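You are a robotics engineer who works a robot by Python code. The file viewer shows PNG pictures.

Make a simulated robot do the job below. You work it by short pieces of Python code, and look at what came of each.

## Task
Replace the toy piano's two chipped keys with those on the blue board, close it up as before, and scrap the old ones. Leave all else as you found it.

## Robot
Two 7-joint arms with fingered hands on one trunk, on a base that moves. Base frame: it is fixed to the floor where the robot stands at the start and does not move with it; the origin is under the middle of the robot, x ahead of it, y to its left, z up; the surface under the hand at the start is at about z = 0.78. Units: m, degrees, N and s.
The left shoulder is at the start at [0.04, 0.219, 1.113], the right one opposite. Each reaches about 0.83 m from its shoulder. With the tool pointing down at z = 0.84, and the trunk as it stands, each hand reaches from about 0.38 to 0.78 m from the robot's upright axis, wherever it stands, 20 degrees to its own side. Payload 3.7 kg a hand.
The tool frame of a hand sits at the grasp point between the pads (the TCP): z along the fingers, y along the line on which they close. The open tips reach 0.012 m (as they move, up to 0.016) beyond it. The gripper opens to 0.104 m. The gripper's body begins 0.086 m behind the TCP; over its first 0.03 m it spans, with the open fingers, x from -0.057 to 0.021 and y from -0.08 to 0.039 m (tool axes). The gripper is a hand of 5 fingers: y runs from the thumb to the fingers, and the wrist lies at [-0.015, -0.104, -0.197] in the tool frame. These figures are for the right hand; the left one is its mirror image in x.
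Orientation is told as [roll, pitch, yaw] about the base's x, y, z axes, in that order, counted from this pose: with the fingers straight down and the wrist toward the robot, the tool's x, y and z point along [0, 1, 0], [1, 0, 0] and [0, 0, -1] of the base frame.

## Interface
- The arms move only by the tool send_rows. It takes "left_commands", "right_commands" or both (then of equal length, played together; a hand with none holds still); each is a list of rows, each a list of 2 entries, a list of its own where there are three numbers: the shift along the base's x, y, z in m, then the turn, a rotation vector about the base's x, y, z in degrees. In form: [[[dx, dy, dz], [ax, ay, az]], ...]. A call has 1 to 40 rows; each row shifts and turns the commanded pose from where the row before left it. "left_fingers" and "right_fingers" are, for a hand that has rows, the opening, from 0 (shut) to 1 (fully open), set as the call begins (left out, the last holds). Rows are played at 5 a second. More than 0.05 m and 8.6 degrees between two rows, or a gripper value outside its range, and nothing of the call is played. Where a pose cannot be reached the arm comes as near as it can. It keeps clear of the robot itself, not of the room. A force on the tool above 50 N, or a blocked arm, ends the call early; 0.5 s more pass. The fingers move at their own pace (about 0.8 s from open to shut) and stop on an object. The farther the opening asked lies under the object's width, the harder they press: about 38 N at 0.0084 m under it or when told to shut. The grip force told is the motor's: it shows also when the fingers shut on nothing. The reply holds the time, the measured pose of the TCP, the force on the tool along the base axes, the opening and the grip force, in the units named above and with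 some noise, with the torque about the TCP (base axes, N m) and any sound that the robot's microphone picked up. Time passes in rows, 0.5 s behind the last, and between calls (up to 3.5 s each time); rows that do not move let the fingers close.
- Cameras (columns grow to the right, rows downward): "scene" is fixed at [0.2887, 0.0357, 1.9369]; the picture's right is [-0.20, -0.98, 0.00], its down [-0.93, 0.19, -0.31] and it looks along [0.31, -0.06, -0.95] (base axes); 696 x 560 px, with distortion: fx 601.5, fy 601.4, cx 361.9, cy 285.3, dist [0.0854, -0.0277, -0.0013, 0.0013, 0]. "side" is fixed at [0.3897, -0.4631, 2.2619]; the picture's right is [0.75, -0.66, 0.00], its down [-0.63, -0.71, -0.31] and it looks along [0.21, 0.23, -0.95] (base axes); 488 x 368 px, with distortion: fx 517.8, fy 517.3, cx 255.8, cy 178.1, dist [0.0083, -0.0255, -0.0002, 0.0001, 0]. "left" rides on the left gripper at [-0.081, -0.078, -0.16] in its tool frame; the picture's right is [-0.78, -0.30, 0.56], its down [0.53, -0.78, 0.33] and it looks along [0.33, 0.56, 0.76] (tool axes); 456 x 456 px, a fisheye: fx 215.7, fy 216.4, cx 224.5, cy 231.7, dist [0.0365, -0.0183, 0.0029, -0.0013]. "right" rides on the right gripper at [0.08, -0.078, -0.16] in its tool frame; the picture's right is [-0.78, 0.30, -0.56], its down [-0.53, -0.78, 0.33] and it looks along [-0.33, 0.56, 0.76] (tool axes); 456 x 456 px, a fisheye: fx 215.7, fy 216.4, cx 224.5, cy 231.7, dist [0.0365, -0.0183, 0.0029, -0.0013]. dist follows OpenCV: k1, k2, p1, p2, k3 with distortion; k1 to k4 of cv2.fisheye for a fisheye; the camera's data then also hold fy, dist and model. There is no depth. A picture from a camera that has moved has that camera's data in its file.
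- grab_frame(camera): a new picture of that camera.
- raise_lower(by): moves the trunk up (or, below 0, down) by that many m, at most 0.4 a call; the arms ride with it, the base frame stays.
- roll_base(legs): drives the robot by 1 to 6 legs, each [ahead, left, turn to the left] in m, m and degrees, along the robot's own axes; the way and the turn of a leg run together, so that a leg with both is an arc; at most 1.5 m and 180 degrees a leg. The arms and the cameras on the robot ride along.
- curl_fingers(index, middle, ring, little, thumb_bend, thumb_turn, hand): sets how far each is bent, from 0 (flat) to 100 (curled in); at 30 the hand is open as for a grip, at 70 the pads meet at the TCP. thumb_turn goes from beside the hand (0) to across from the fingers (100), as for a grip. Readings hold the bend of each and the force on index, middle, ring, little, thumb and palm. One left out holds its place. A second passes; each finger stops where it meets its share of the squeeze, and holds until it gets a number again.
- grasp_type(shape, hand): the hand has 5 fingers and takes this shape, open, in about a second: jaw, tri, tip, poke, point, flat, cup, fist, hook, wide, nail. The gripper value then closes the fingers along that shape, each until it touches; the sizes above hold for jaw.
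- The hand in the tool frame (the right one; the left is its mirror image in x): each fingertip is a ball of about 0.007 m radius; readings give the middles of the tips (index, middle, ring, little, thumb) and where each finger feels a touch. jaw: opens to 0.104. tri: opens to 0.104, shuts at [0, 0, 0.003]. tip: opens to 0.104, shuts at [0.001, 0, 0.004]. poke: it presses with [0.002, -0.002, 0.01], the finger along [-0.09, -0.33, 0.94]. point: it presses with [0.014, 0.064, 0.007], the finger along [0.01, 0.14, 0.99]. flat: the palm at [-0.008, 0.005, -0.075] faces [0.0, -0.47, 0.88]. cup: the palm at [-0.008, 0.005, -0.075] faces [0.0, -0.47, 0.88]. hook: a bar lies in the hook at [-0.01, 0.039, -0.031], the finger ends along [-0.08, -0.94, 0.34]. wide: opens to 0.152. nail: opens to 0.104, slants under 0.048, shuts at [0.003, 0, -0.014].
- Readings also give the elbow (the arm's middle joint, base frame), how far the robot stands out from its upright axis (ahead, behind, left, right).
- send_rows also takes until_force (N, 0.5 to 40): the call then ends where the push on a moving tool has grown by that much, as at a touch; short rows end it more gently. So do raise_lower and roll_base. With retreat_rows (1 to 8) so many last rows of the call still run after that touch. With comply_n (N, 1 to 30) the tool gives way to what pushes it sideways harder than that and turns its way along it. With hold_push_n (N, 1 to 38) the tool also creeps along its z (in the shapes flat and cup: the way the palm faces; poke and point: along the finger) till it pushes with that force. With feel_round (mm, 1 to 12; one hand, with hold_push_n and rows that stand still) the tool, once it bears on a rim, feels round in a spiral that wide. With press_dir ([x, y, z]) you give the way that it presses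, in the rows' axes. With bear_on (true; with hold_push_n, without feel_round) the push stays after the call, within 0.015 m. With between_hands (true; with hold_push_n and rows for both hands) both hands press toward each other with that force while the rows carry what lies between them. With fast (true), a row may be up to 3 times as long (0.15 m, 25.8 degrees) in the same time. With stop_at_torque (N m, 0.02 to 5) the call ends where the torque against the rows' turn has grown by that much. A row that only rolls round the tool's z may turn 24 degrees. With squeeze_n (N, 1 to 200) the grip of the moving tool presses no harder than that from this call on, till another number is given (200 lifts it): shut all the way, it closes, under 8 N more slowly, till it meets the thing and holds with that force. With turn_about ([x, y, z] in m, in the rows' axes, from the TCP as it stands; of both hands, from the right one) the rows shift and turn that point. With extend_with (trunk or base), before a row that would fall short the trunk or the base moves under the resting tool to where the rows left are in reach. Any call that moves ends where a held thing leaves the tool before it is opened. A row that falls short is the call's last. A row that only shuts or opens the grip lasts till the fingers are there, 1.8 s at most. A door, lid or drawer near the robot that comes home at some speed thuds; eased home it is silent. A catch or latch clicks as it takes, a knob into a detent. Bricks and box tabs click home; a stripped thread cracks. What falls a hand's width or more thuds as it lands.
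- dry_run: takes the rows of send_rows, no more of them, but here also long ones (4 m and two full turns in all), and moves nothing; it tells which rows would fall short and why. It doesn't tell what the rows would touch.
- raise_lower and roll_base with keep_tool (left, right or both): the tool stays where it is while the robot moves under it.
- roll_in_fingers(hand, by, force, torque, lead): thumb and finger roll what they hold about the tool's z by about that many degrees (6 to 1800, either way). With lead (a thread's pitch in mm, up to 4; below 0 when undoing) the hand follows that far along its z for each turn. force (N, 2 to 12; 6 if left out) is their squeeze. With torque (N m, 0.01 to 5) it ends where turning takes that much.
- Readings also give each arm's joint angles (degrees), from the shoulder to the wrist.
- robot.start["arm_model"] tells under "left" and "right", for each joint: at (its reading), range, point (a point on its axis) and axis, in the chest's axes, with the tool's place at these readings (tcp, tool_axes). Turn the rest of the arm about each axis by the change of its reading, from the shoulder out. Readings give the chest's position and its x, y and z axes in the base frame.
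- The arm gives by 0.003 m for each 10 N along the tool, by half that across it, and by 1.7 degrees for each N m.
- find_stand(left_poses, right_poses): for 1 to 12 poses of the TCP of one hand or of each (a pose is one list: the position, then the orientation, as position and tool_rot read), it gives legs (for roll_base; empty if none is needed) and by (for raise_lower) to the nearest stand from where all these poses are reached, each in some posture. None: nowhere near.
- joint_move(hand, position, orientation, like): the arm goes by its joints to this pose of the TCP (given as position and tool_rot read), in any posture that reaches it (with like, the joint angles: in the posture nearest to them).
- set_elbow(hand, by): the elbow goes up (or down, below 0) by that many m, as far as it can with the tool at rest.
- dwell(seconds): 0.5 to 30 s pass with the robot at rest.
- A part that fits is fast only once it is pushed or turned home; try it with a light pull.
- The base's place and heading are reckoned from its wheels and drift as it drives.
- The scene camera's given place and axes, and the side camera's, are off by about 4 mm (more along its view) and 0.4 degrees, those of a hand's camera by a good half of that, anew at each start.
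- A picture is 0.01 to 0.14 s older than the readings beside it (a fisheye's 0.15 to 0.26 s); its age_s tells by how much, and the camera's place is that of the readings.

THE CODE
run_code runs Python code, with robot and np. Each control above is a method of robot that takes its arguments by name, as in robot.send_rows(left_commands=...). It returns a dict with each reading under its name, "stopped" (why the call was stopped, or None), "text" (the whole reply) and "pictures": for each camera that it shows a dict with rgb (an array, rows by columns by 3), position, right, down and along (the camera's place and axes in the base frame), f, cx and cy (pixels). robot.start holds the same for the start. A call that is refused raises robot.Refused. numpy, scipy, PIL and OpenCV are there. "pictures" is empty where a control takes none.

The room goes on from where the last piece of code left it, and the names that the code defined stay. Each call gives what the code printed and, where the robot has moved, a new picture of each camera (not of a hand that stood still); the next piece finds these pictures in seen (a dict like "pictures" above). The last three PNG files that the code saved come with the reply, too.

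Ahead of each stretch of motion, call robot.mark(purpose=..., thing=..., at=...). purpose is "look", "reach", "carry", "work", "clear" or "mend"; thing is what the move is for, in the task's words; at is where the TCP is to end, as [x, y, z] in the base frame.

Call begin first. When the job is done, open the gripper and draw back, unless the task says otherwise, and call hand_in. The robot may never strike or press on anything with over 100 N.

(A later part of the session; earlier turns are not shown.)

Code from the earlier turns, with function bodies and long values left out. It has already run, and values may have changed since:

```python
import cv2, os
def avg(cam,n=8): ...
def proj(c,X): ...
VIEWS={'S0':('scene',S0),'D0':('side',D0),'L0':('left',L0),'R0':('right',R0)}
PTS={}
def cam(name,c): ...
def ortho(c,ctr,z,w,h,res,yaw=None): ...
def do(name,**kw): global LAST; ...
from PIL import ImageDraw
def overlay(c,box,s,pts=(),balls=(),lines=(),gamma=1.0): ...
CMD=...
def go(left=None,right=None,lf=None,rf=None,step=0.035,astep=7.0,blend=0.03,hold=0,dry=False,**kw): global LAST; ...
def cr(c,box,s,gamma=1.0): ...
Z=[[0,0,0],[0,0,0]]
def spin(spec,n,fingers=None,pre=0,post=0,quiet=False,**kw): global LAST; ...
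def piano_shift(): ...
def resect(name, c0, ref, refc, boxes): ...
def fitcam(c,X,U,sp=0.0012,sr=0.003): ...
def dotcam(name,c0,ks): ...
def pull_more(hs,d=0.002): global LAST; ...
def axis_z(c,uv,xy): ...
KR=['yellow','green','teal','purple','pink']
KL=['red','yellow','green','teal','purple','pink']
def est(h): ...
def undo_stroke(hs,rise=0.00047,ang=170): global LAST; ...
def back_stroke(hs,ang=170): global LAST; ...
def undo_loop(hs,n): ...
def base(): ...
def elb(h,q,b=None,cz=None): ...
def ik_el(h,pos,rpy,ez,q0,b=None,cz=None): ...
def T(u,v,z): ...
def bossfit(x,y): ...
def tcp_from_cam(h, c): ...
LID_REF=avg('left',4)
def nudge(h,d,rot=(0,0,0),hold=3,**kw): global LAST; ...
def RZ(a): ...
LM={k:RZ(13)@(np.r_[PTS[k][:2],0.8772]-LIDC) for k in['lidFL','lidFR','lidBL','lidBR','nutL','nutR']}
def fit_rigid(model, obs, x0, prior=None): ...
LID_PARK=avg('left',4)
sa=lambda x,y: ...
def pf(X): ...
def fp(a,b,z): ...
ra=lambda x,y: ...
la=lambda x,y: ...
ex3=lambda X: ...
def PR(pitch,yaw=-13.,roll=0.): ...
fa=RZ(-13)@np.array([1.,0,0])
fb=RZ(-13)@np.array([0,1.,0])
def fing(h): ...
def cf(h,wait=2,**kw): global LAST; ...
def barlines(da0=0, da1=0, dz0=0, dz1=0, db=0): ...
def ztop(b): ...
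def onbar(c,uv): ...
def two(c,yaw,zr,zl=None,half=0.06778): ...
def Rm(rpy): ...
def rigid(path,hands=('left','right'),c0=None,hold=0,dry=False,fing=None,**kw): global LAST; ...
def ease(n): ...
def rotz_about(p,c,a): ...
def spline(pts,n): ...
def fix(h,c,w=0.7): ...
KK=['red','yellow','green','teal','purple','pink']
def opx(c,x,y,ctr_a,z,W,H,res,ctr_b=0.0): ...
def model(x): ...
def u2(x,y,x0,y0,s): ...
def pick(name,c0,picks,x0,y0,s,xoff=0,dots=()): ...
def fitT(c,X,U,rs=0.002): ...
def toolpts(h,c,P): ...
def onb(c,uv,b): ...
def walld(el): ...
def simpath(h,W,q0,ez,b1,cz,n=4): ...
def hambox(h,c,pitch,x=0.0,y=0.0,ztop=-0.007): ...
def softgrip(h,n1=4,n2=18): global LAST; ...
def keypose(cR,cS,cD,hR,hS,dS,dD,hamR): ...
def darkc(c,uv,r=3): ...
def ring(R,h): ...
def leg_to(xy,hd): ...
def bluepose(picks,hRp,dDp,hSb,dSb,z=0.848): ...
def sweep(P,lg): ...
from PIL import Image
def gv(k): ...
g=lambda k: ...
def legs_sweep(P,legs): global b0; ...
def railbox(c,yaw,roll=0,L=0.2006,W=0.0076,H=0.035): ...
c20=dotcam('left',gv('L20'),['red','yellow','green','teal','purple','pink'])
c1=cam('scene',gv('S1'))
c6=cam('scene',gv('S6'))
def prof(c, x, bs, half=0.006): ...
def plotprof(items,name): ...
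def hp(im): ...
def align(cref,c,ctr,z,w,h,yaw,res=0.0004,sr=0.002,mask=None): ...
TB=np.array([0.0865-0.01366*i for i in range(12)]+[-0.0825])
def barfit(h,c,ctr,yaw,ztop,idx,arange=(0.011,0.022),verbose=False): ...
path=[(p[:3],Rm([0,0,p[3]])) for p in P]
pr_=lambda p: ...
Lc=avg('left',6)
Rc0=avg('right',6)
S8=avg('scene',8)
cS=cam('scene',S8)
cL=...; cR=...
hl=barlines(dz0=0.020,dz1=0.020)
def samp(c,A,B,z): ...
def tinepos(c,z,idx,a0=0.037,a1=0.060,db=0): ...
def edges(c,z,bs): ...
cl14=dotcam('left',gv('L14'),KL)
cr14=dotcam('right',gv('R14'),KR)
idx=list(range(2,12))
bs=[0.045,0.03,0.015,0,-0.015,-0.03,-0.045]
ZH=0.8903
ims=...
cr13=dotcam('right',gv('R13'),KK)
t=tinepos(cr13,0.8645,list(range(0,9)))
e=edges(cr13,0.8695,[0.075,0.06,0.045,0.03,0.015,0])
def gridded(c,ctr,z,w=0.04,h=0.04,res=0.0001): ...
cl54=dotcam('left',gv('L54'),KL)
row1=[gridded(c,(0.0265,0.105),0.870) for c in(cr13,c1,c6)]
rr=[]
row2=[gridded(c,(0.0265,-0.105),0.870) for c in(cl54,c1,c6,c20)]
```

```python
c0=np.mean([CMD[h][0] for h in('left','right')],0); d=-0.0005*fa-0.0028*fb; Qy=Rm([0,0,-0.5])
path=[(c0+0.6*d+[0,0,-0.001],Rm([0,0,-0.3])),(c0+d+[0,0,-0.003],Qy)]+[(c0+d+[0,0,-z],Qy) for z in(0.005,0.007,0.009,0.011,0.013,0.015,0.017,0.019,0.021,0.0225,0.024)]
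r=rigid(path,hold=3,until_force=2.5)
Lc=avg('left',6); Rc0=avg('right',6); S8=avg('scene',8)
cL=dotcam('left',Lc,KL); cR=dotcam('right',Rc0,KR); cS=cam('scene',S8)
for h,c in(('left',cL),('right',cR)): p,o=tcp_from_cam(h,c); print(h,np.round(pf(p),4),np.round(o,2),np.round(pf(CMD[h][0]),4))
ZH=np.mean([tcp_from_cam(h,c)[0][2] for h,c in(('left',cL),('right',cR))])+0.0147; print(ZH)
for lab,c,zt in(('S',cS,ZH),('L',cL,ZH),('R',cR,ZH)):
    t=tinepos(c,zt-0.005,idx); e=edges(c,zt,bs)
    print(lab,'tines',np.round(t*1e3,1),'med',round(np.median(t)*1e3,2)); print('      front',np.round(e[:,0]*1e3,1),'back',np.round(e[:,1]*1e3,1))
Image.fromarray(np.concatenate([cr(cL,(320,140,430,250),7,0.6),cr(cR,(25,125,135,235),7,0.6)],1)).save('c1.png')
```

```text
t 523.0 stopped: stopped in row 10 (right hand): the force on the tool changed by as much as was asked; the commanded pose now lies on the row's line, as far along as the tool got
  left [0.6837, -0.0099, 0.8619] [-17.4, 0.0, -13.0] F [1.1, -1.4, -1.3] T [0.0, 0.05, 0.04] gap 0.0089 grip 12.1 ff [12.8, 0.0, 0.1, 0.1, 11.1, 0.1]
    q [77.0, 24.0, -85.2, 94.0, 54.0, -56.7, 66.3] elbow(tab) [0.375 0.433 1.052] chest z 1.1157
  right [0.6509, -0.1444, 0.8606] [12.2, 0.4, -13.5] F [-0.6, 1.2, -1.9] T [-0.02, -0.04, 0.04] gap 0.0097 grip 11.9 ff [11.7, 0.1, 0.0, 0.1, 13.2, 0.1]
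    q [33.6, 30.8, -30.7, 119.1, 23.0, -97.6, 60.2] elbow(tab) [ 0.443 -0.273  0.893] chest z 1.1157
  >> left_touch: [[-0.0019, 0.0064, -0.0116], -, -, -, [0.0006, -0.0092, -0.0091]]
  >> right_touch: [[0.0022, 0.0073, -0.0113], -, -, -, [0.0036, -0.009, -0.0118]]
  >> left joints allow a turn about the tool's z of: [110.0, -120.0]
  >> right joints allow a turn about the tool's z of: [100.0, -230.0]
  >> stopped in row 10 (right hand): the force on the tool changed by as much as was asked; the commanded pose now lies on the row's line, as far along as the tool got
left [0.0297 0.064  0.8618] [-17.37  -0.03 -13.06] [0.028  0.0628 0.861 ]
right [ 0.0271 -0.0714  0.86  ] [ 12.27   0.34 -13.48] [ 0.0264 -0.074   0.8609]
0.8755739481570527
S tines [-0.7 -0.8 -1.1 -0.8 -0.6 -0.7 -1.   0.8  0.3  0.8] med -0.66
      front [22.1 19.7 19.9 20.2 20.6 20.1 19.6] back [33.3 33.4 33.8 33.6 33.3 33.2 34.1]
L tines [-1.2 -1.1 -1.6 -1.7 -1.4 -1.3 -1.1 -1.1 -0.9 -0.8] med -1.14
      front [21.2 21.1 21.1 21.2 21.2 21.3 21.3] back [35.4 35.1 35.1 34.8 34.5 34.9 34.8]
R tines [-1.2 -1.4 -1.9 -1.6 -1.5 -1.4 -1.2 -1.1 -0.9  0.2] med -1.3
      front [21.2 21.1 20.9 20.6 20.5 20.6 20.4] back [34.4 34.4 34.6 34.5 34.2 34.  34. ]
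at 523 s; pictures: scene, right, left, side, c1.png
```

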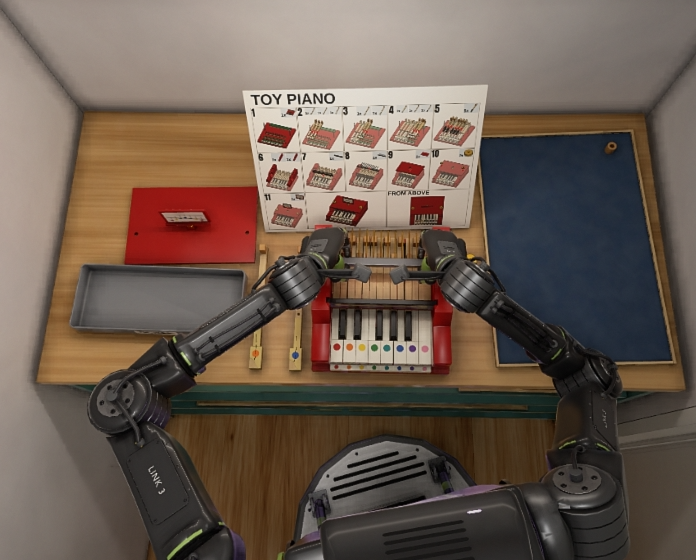

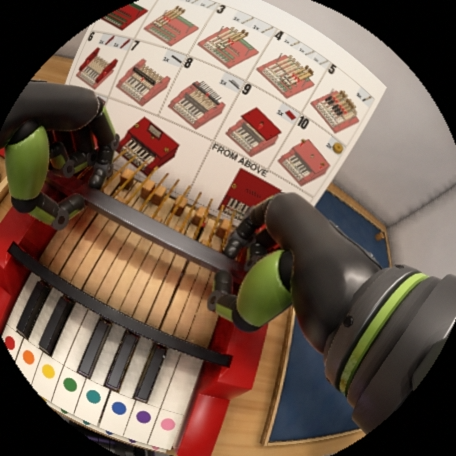

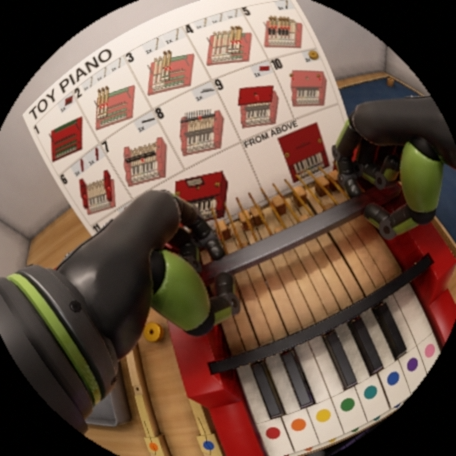

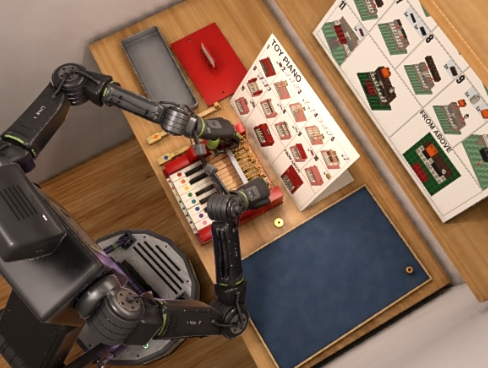

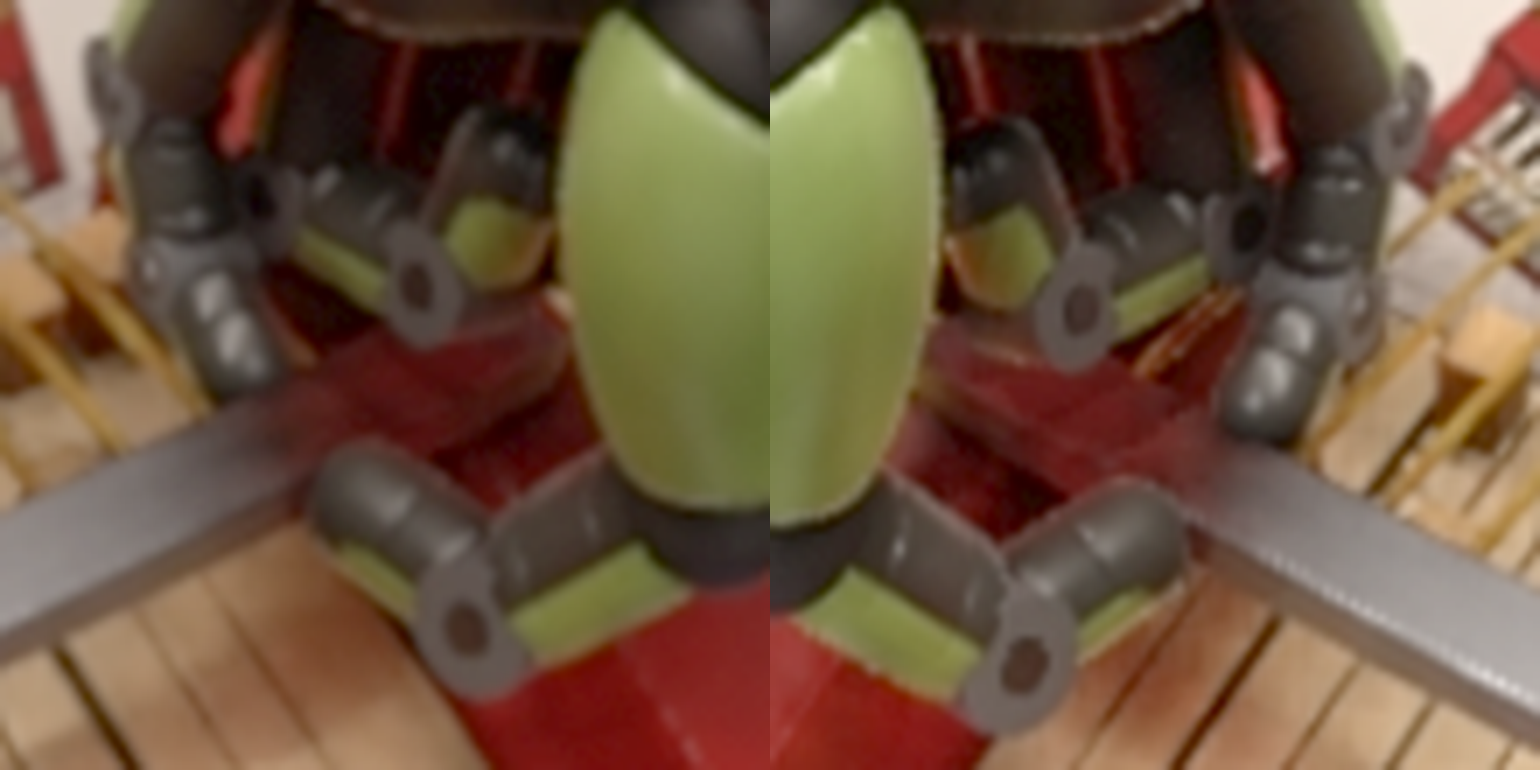

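```python
VIEWS['L57']=('left',Lc); VIEWS['R57']=('right',Rc0)
def slotl(s,z=0.870): return [[fp(0.0187,s*0.094,z),fp(0.0187,s*0.1155+0.0004,z),fp(0.035,s*0.1155+0.0004,z),fp(0.035,s*0.094,z)],[fp(-0.04,s*0.094,z),fp(0.0187,s*0.094,z),fp(0.0187,s*0.094,z-0.0105)]]
cl56=dotcam('left',gv('L56'),KL); cr56=dotcam('right',gv('R56'),KR)
a=np.concatenate([overlay(cL,(360,170,410,220),14,lines=slotl(-1),gamma=0.55),overlay(cR,(35,160,85,210),14,lines=slotl(1),gamma=0.55)],1)
b=np.concatenate([overlay(cl56,(360,170,410,220),14,lines=slotl(-1),gamma=0.55),overlay(cr56,(35,160,85,210),14,lines=slotl(1),gamma=0.55)],1)
Image.fromarray(np.concatenate([a,b],0)).save('c1.png')
D8=avg('side',10); cD=cam('side',D8); cD1=cam('side',gv('D1'))
Image.fromarray(np.concatenate([overlay(cD,(200,125,275,200),10,lines=barlines(dz0=0.006,dz1=0.006),gamma=0.7),overlay(cD1,(200,125,275,200),10,lines=barlines(),gamma=0.7)],1)).save('c2.png')
print(cL['position'],pf(cL['position']),pf(cR['position']))
```

```text
[ 0.6018 -0.0198  1.0369] [-0.0495  0.0354  1.0369] [-0.0527 -0.0264  1.0376]
at 523 s; pictures: c1.png, c2.png
```

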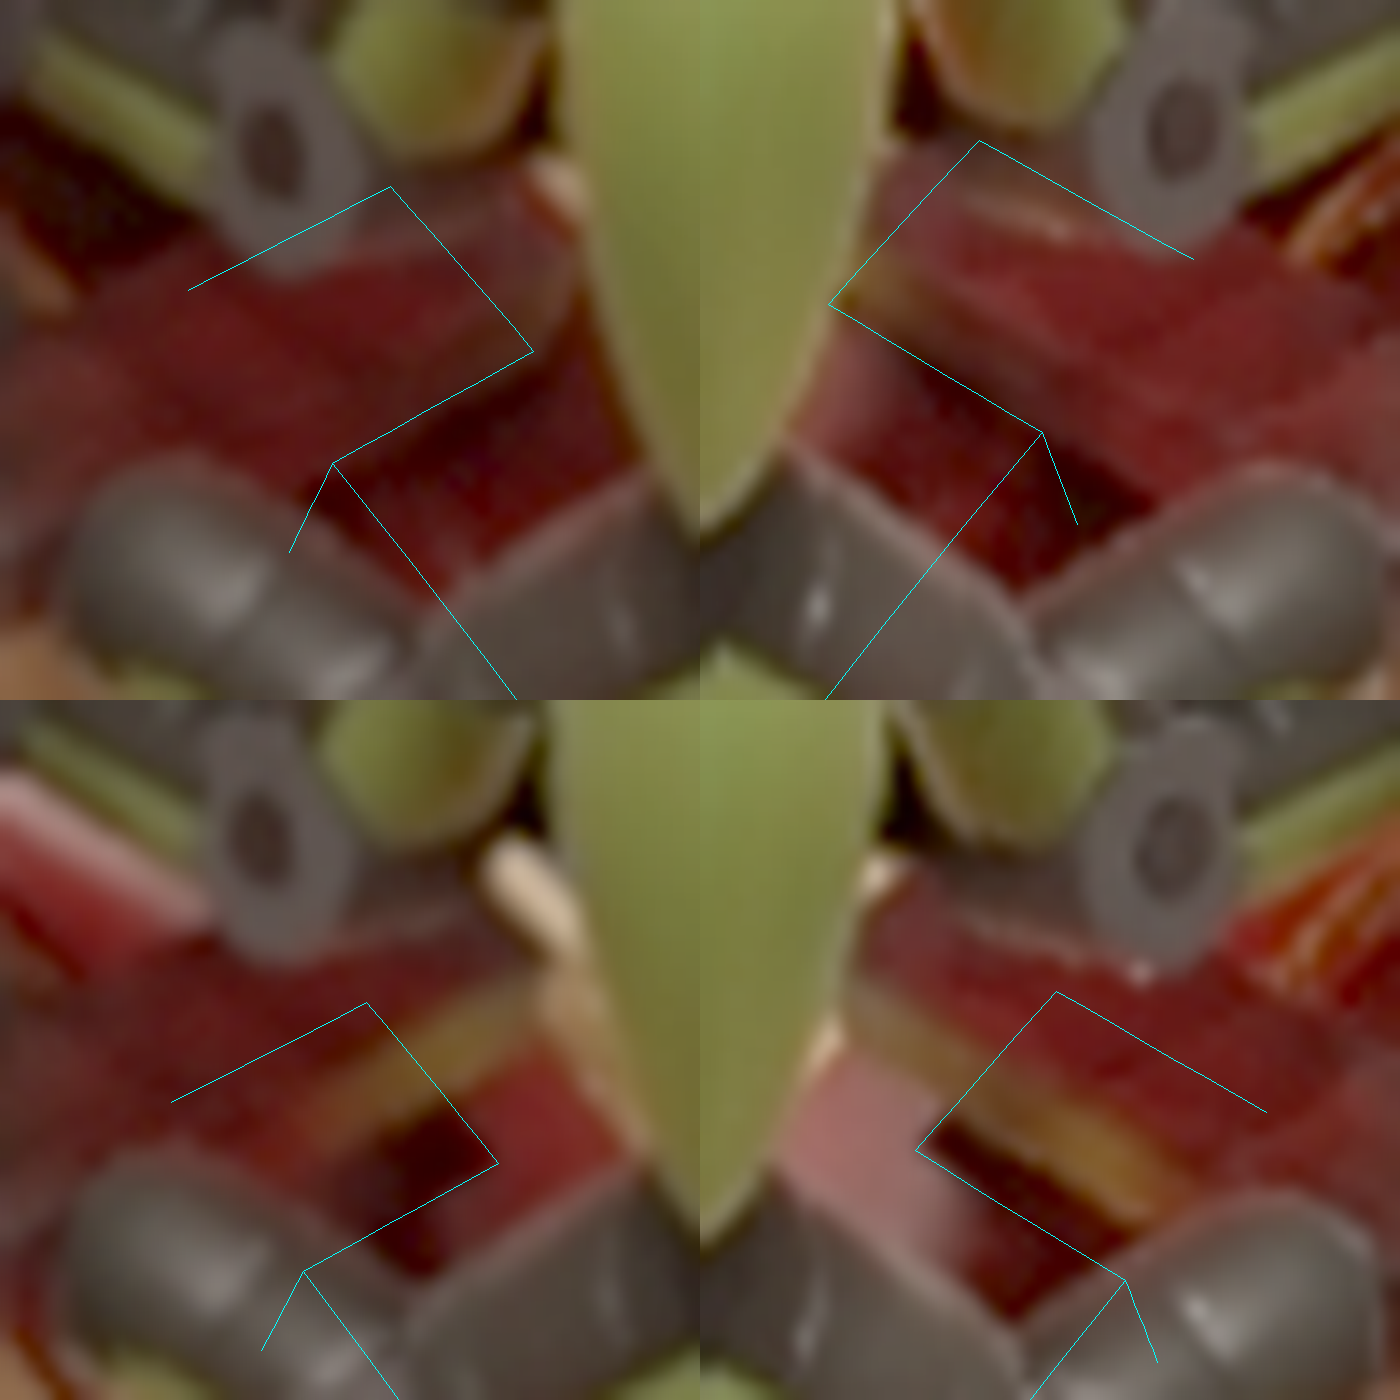

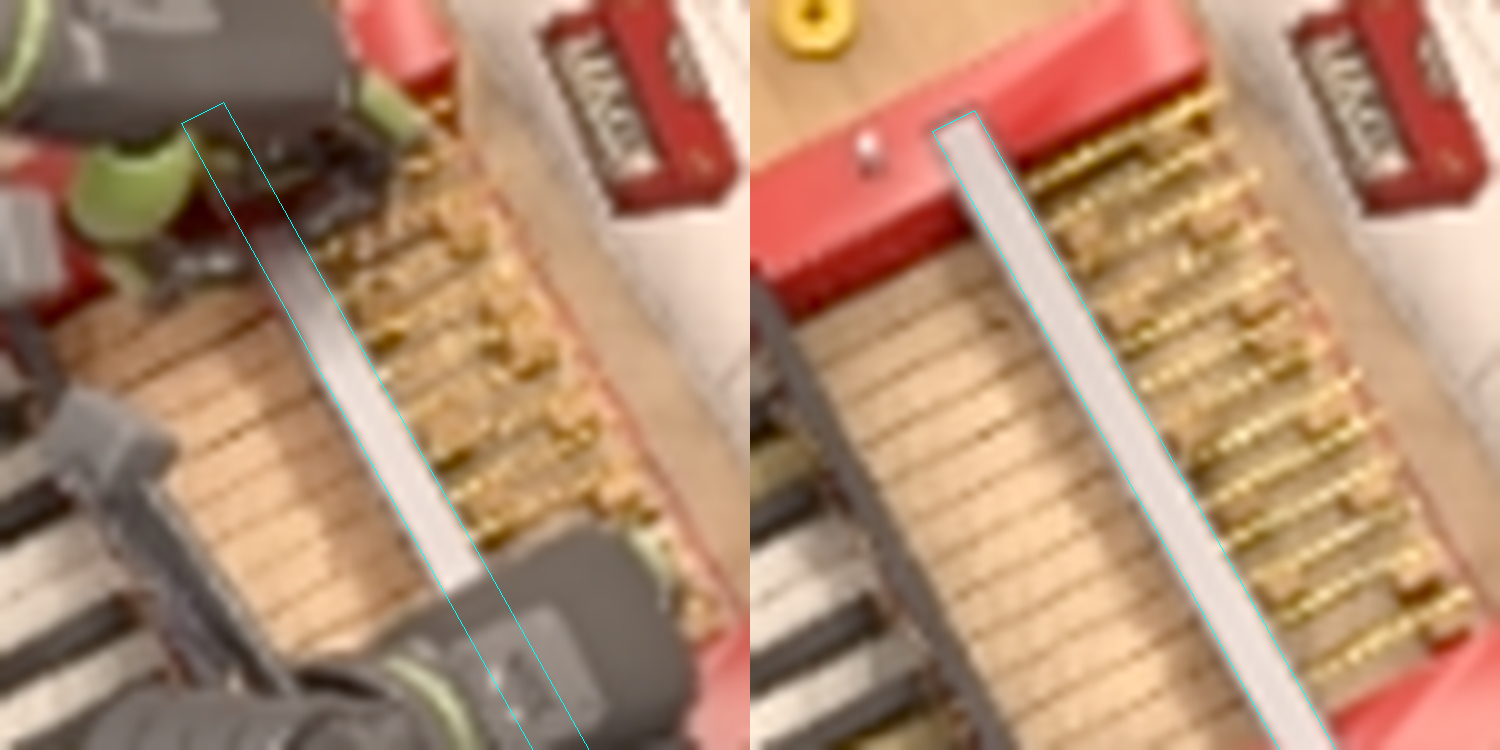

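```python
for lab,c in(('S',cS),('L',cL),('R',cR)):
    e=edges(c,0.880,bs); print(lab,np.round(e.mean(1)*1e3,1))
c0=np.mean([CMD[h][0] for h in('left','right')],0); d=0.0010*fa+0.0002*fb; Qy=Rm([0,0,0.15])
path=[(c0+d+[0,0,0.0003],Qy)]+[(c0+d+[0,0,-z],Qy) for z in(0.0,0.0015,0.003,0.0045,0.006,0.0075,0.009,0.0105,0.012,0.013)]
r=rigid(path,hold=3,until_force=2.8)
Lc=avg('left',6); Rc0=avg('right',6); S8=avg('scene',8)
cL=dotcam('left',Lc,KL); cR=dotcam('right',Rc0,KR); cS=cam('scene',S8)
for h,c in(('left',cL),('right',cR)): p,o=tcp_from_cam(h,c); print(h,np.round(pf(p),4),np.round(o,2),np.round(pf(CMD[h][0]),4))
a=np.concatenate([overlay(cL,(360,165,420,225),12,lines=slotl(-1),gamma=0.55),overlay(cR,(25,155,85,215),12,lines=slotl(1),gamma=0.55)],1)
Image.fromarray(a).save('c1.png')
```

```text
S [26.  24.9 25.2 25.2 25.3 25.  25.2]
L [26.1 26.  26.  25.8 25.7 25.9 25.9]
R [25.6 25.6 25.5 25.3 25.2 25.1 25. ]
t 525.7 stopped: stopped in row 11 (right hand): the force on the tool changed by as much as was asked; the commanded pose now lies on the row's line, as far along as the tool got
  left [0.6844, -0.0109, 0.8524] [-17.3, 0.0, -12.9] F [-0.8, -0.1, -1.0] T [-0.01, 0.0, 0.04] gap 0.009 grip 12.0 ff [13.5, 0.0, 0.1, 0.0, 12.3, 0.0]
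    q [75.9, 23.8, -85.4, 93.4, 53.0, -56.0, 66.3] elbow(tab) [0.373 0.436 1.046] chest z 1.1157
  right [0.6518, -0.1425, 0.8498] [12.2, 0.4, -13.6] F [-0.7, 0.3, -1.1] T [-0.02, -0.01, 0.0] gap 0.0096 grip 11.2 ff [12.7, 0.0, 0.0, 0.0, 11.2, 0.0]
    q [32.4, 30.9, -31.0, 118.4, 22.2, -95.8, 60.1] elbow(tab) [ 0.442 -0.276  0.889] chest z 1.1157
  >> left_touch: [[-0.0019, 0.0064, -0.0098], -, -, -, [-0.001, -0.0086, -0.0104]]
  >> right_touch: [[0.0023, 0.0065, -0.0121], -, -, -, [0.0027, -0.0087, -0.0133]]
  >> left joints allow a turn about the tool's z of: [110.0, -120.0]
  >> right joints allow a turn about the tool's z of: [30.0, -230.0]
  >> stopped in row 11 (right hand): the force on the tool changed by as much as was asked; the commanded pose now lies on the row's line, as far along as the tool got
left [0.0296 0.065  0.853 ] [-17.21  -0.06 -12.9 ] [0.0288 0.063  0.852 ]
right [ 0.0279 -0.0711  0.8501] [ 12.26   0.38 -13.5 ] [ 0.0276 -0.0738  0.8504]
at 526 s; pictures: scene, right, left, side, c1.png
```

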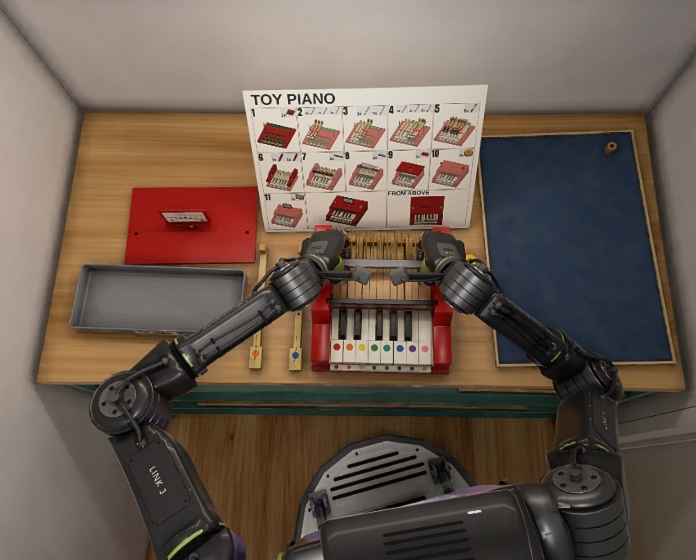

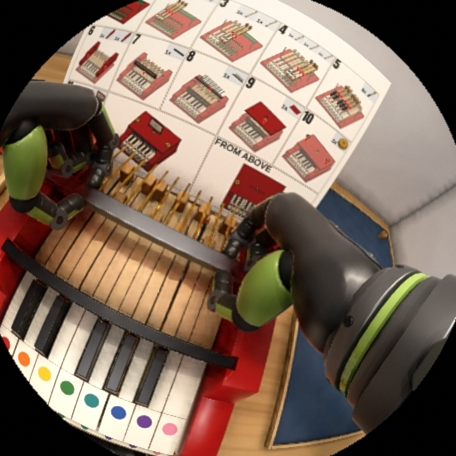

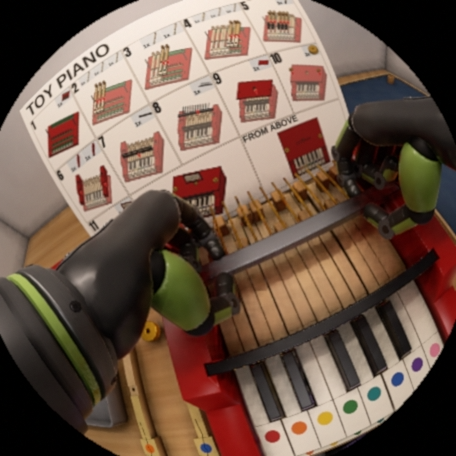

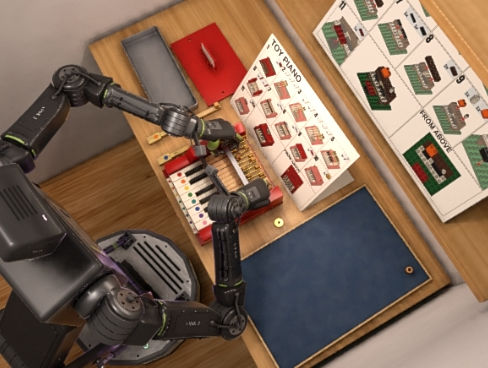

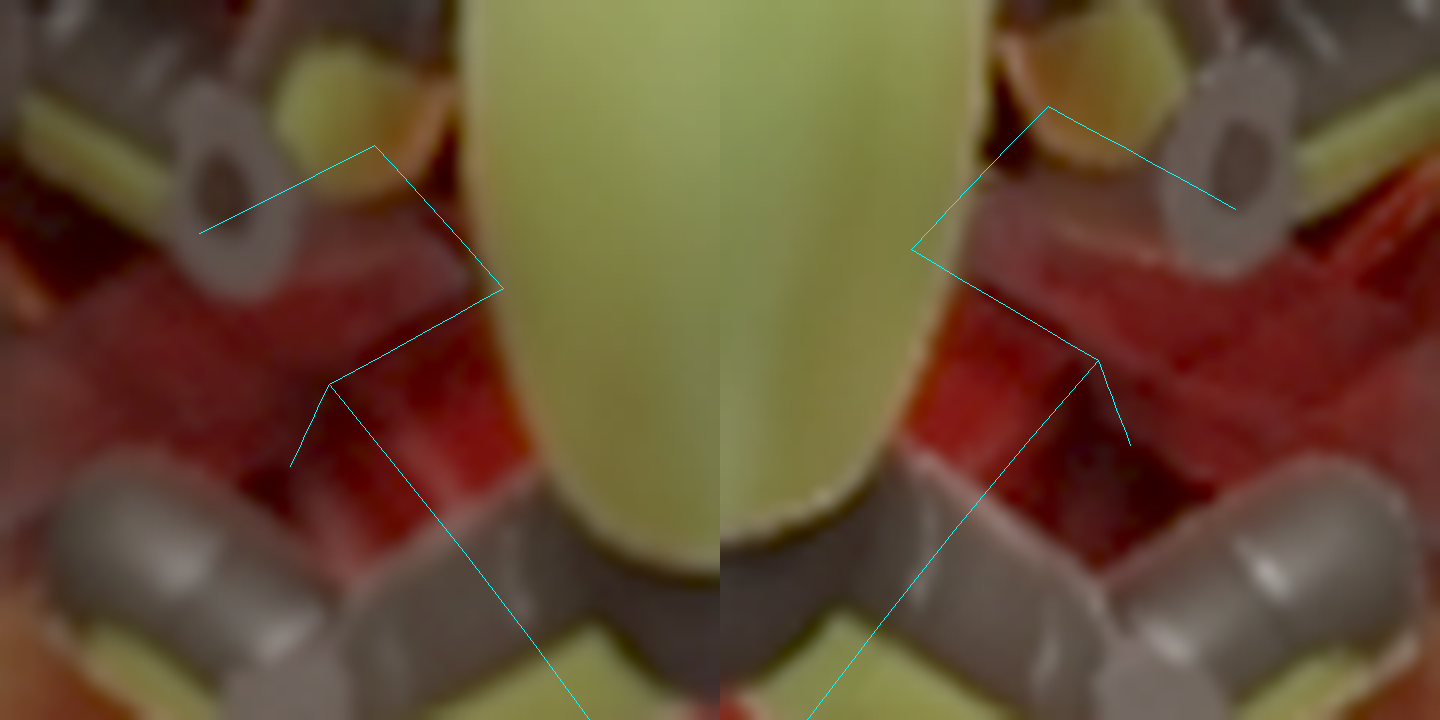

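```python
robot.mark(purpose='clear',thing='tine bar',at=[float(x) for x in CMD['left'][0]+[-0.01,0.03,0.09]])
r=do('send_rows',left_commands=[Z]*2,right_commands=[Z]*2,left_fingers=0.19,right_fingers=0.19)
pl,ol=CMD['left']; pr,orr=CMD['right']
go(left=[(pl+[0,0,0.035],ol),(pl+0.045*fb-0.01*fa+[0,0,0.10],[-8,0,-14])],right=[(pr+[0,0,0.035],orr),(pr-0.075*fb-0.012*fa+[0,0,0.08],[3,0,-13])],step=0.014,hold=2)
Lc=avg('left',5); Rc0=avg('right',5); S8=avg('scene',8); cS=cam('scene',S8)
Image.fromarray(np.concatenate([cr(cS,(300,215,470,385),4.5,0.8),cr(c1,(300,215,470,385),4.5,0.8)],1)).save('c1.png')
print(type(LID_PARK), LM, type(LID_REF))
```

```text
t 527.1 stopped: None
  left [0.6838, -0.0114, 0.8539] [-17.4, -0.1, -13.1] F [-0.8, -0.3, 1.1] T [0.02, -0.02, -0.01] gap 0.0194 grip 0.1 ff [1.2, 0.1, 0.0, 0.0, 0.0, 0.0]
    q [75.9, 23.8, -85.4, 93.4, 53.0, -55.9, 66.2] elbow(tab) [0.376 0.435 1.044] chest z 1.1149
  right [0.6536, -0.1427, 0.8494] [12.3, 0.4, -13.6] F [0.3, 0.2, 0.5] T [0.02, -0.01, 0.03] gap 0.0188 grip 0.1 ff [0.2, 0.1, 0.0, 0.1, 0.0, 0.0]
    q [32.4, 30.8, -31.1, 118.3, 22.1, -95.8, 60.1] elbow(tab) [ 0.444 -0.276  0.891] chest z 1.1149
  >> left_mean force: [-0.19, 0.21, 0.18]
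  >> left_touch: [[0.0039, 0.0179, -0.0113], -, -, -, -]
  >> right_mean force: [-0.2, -0.4, 0.28]
  >> left joints allow a turn about the tool's z of: [110.0, -120.0]
  >> right joints allow a turn about the tool's z of: [30.0, -230.0]
t 529.8 stopped: None
  left [0.6847, 0.0359, 0.9515] [-8.1, 0.3, -14.2] F [0.5, 0.3, 0.0] T [0.0, 0.0, 0.01] gap 0.0196 grip 0.2 ff [0.0, 0.0, 0.1, 0.0, 0.0, 0.1]
    q [88.8, 27.3, -82.4, 97.4, 64.0, -69.4, 58.6] elbow(tab) [0.373 0.453 1.112] chest z 1.1134
  right [0.6235, -0.2138, 0.93] [3.2, 0.3, -13.5] F [-1.0, -0.7, -0.9] T [0.0, 0.01, 0.01] gap 0.0191 grip 0.1 ff [0.1, 0.0, 0.0, 0.0, 0.1, 0.0]
    q [45.8, 44.7, -32.0, 125.7, 38.6, -108.4, 61.2] elbow(tab) [ 0.472 -0.332  0.965] chest z 1.1134
  >> left_mean force: [0.36, 0.05, -0.18]
  >> right_mean force: [-0.02, 0.7, -0.08]
  >> left joints allow a turn about the tool's z of: [120.0, -130.0]
  >> right joints allow a turn about the tool's z of: [100.0, -230.0]
    left meas-cmd mm [-0.   0.4 -0.5] [-0.1  0.3 -0.2]
    right meas-cmd mm [-0.3  0.1 -0.4] [ 0.2  0.3 -0.5]
<class 'dict'> {'lidFL': array([-0.0795,  0.1282,  0.    ]), 'lidFR': array([-0.0797, -0.1291,  0.    ]), 'lidBL': array([0.0876, 0.1291, 0.    ]), 'lidBR': array([ 0.0889, -0.1278,  0.    ]), 'nutL': array([-0.0157,  0.1114,  0.    ]), 'nutR': array([-0.0153, -0.1114,  0.    ])} <class 'dict'>
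at 530 s; pictures: scene, right, left, side, c1.png
```

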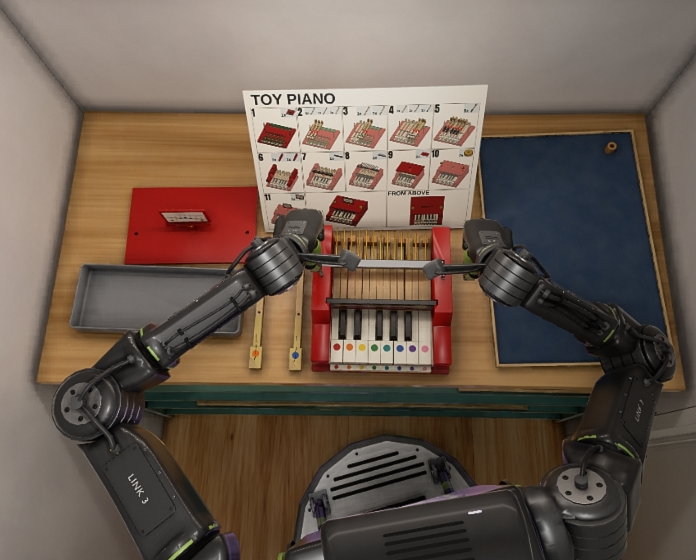

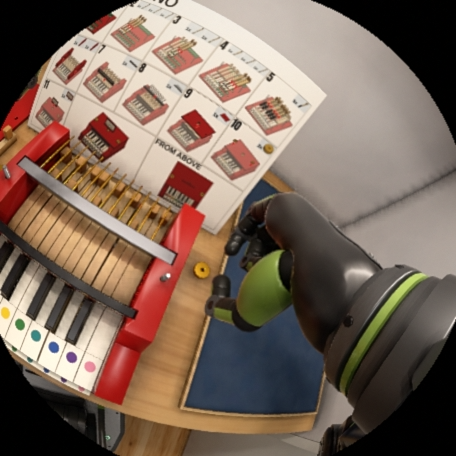

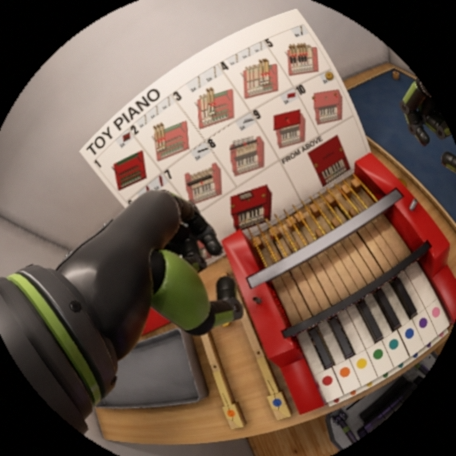

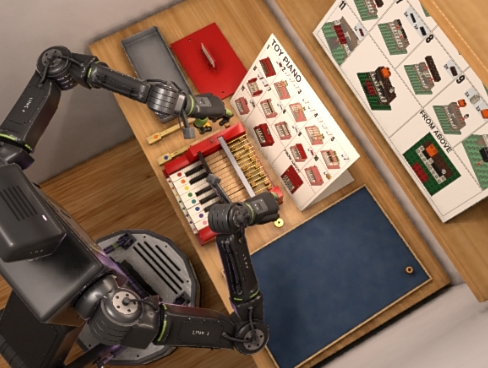

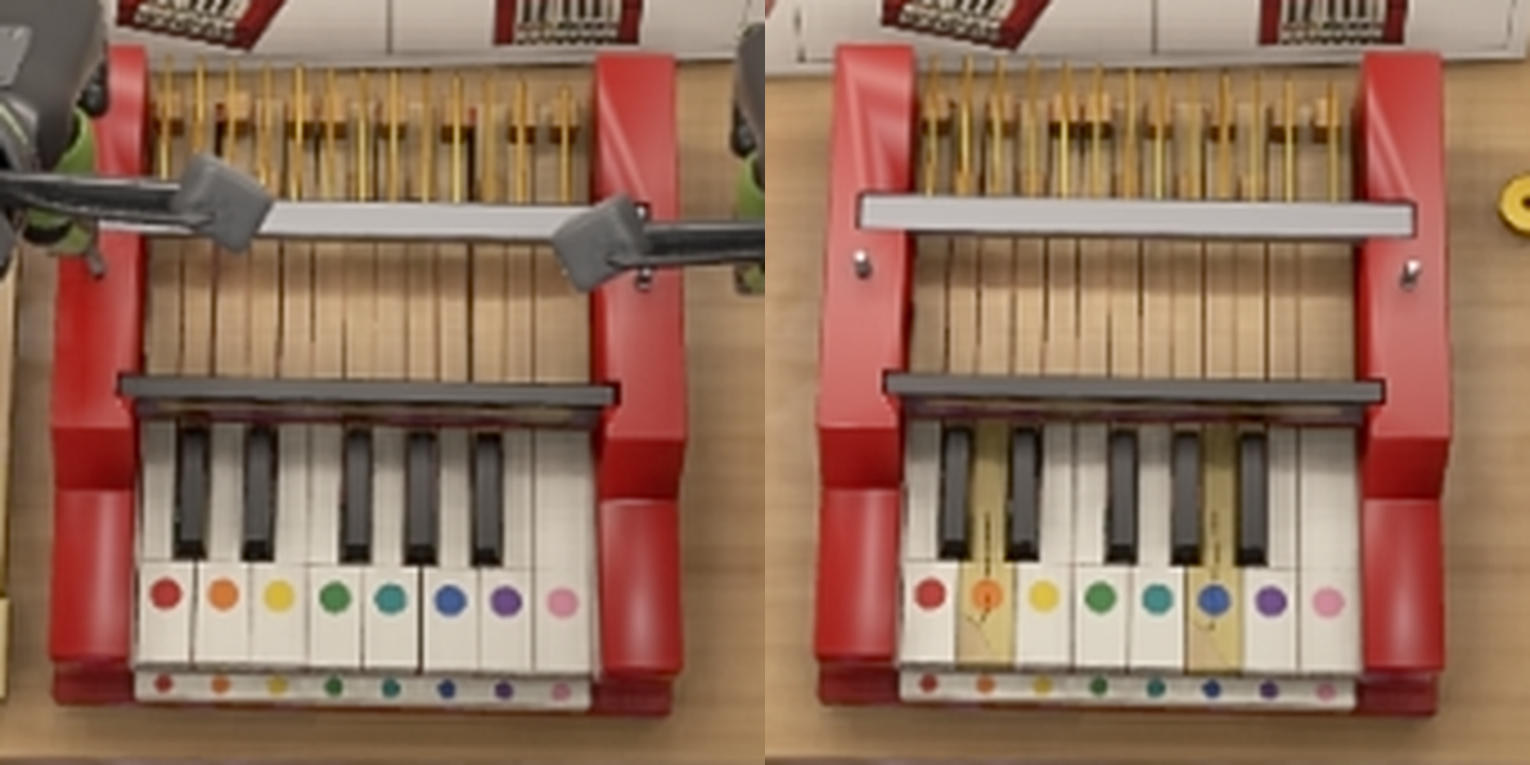

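```python
VIEWS['L58']=('left',Lc); VIEWS['R58']=('right',Rc0); VIEWS['S8']=('scene',S8)
cL=dotcam('left',Lc,KL); cR=dotcam('right',Rc0,KR); print(cL['rms'],cR['rms'])
row1=[gridded(c,(0.0265,0.105),0.870) for c in(cL,cR,cr13)]; row2=[gridded(c,(0.0265,-0.105),0.870) for c in(cL,cR,c1)]
Image.fromarray(np.concatenate([np.concatenate(row1,1),np.concatenate(row2,1)],0)).save('c1.png')
print(LID_PARK.keys(),LID_REF.keys())
def pic(x): return x['rgb'] if 'rgb' in x else None
ks=[k for k in('L9','LB','L10','L11','L12','L13') if k in VIEWS]; print(ks)
ims=[gv(k)['rgb'] for k in ks]+[LID_PARK['rgb'] if 'rgb' in LID_PARK else np.zeros((456,456,3),np.uint8)]
while len(ims)<6: ims.append(np.zeros((456,456,3),np.uint8))
Image.fromarray(np.concatenate([np.concatenate(ims[:3],1),np.concatenate(ims[3:6],1)],0)).save('c2.png')
for k in ks: print(k,tcp_from_cam('left',cam('left',gv(k))))
```

```text
0.12123967177702742 0.19859850376678803
dict_keys(['position', 'right', 'down', 'along', 'f', 'cx', 'cy', 'fy', 'dist', 'model', 'age_s', 'rgb']) dict_keys(['position', 'right', 'down', 'along', 'f', 'cx', 'cy', 'fy', 'dist', 'model', 'age_s', 'rgb'])
['LB', 'L10', 'L11', 'L12', 'L13']
LB (array([0.668 , 0.0426, 0.9231]), array([ 0.0215, -0.3541, 24.3833]))
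L10 (array([0.7028, 0.1232, 0.7997]), array([ -0.0962,  -0.1545, -13.081 ]))
L11 (array([0.7032, 0.1238, 0.8412]), array([ -0.0814,  -0.094 , -13.1016]))
L12 (array([ 0.6571, -0.0695,  0.9837]), array([ -0.0046,  -0.0688, -12.9665]))
L13 (array([0.6948, 0.2275, 0.9391]), array([ -0.1429,  -0.2329, -13.195 ]))
at 530 s; pictures: c1.png, c2.png
```

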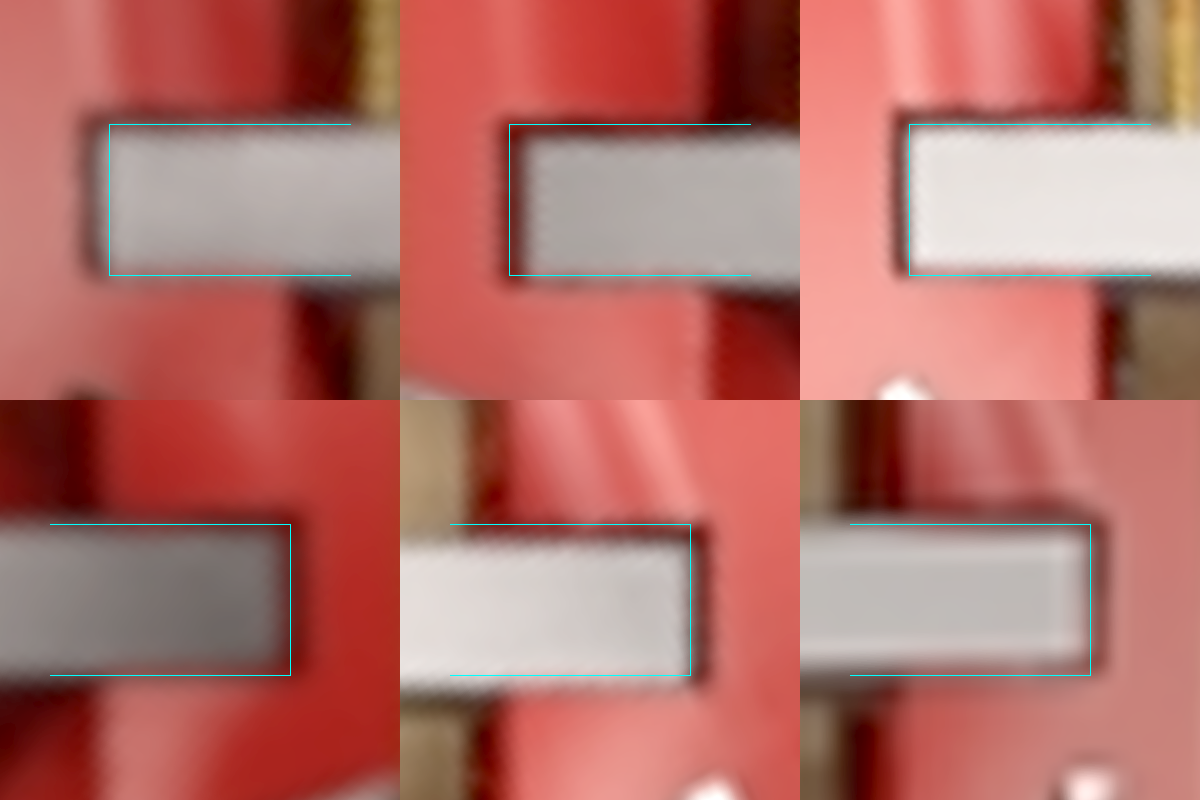

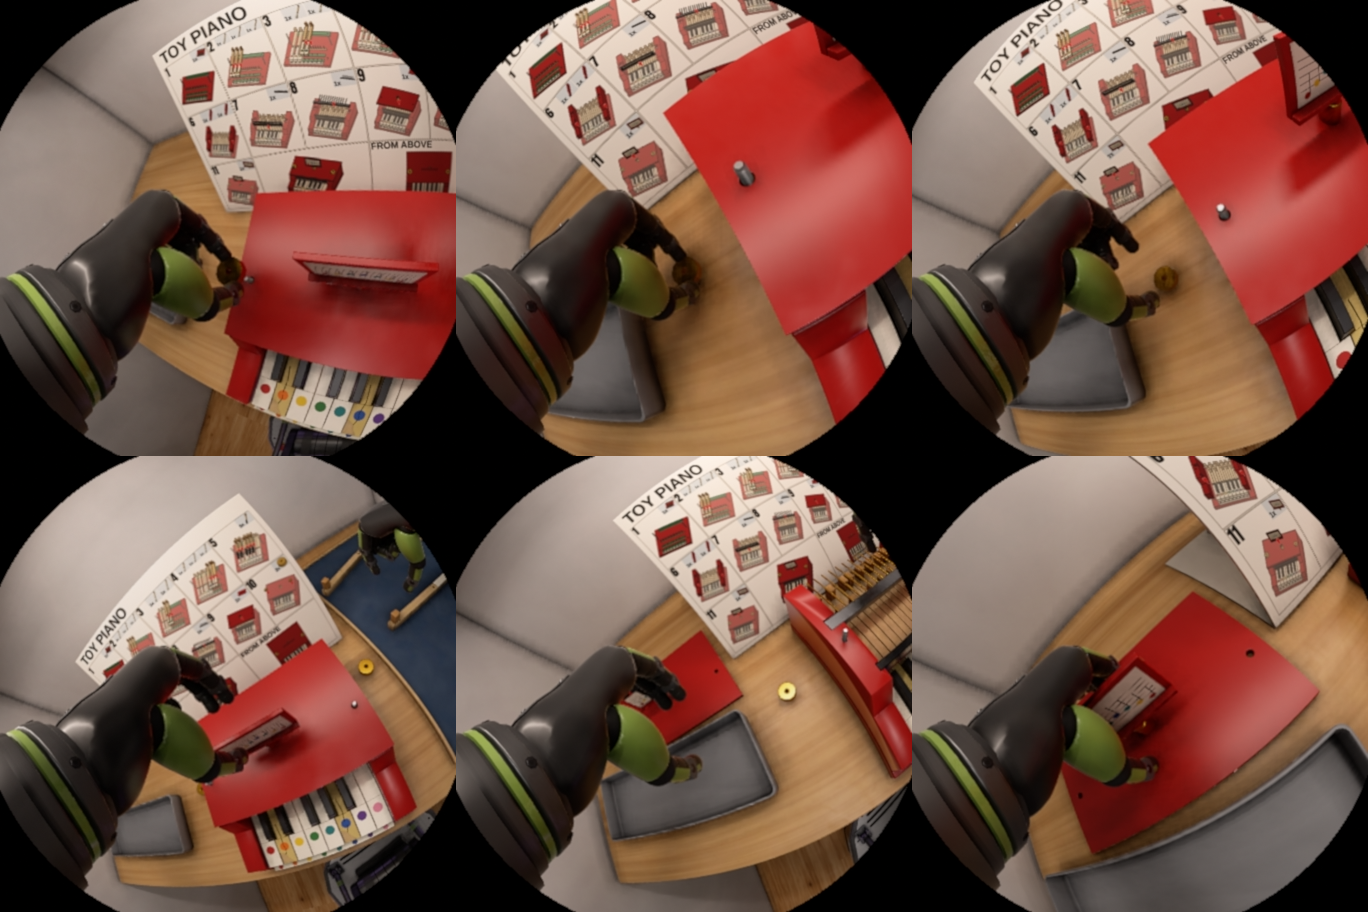

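```python
im=np.concatenate([cr(LID_PARK,(130,170,300,340),4.5,0.6),cr(LID_REF,(130,170,300,340),4.5,0.6)],1); Image.fromarray(im).save('c1.png')
print(tcp_from_cam('left',cam('left',LID_PARK)),tcp_from_cam('left',cam('left',LID_REF)))
Image.fromarray(np.concatenate([cr(gv('L11'),(340,20,456,150),6,0.6),cr(gv('L53'),(125,80,205,170),780/90,0.6)],1)).save('c2.png')
Image.fromarray(np.concatenate([cr(S8,(115,178,265,272),7,0.7),cr(D8,(160,15,260,110),1050/100,0.7)],0)).save('c3.png')
print({k:np.round(pf(PTS[k]),4) for k in('standTL','standTR','ledgeL','ledgeR','lidFL','lidFR','lidBL','lidBR','studL','studR','nutL','nutR')})
```

```text
(array([0.8521, 0.2885, 0.8023]), array([ -0.1709,  -0.2196, -21.304 ])) (array([ 0.6561, -0.0693,  0.8913]), array([ -0.1579,   0.0829, -13.2018]))
{'standTL': array([0.0183, 0.0464, 0.9502]), 'standTR': array([ 0.0201, -0.0436,  0.9487]), 'ledgeL': array([0.006 , 0.0442, 0.903 ]), 'ledgeR': array([ 0.0069, -0.0448,  0.9024]), 'lidFL': array([-0.0642,  0.1282,  0.8771]), 'lidFR': array([-0.0644, -0.1293,  0.8772]), 'lidBL': array([0.1032, 0.1291, 0.8774]), 'lidBR': array([ 0.1045, -0.1281,  0.8769]), 'studL': array([-0.0002,  0.1117,  0.8879]), 'studR': array([ 0.0002, -0.1117,  0.8878]), 'nutL': array([-0.0002,  0.1115,  0.891 ]), 'nutR': array([ 0.0001, -0.1117,  0.8909])}
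at 530 s; pictures: c1.png, c2.png, c3.png
```

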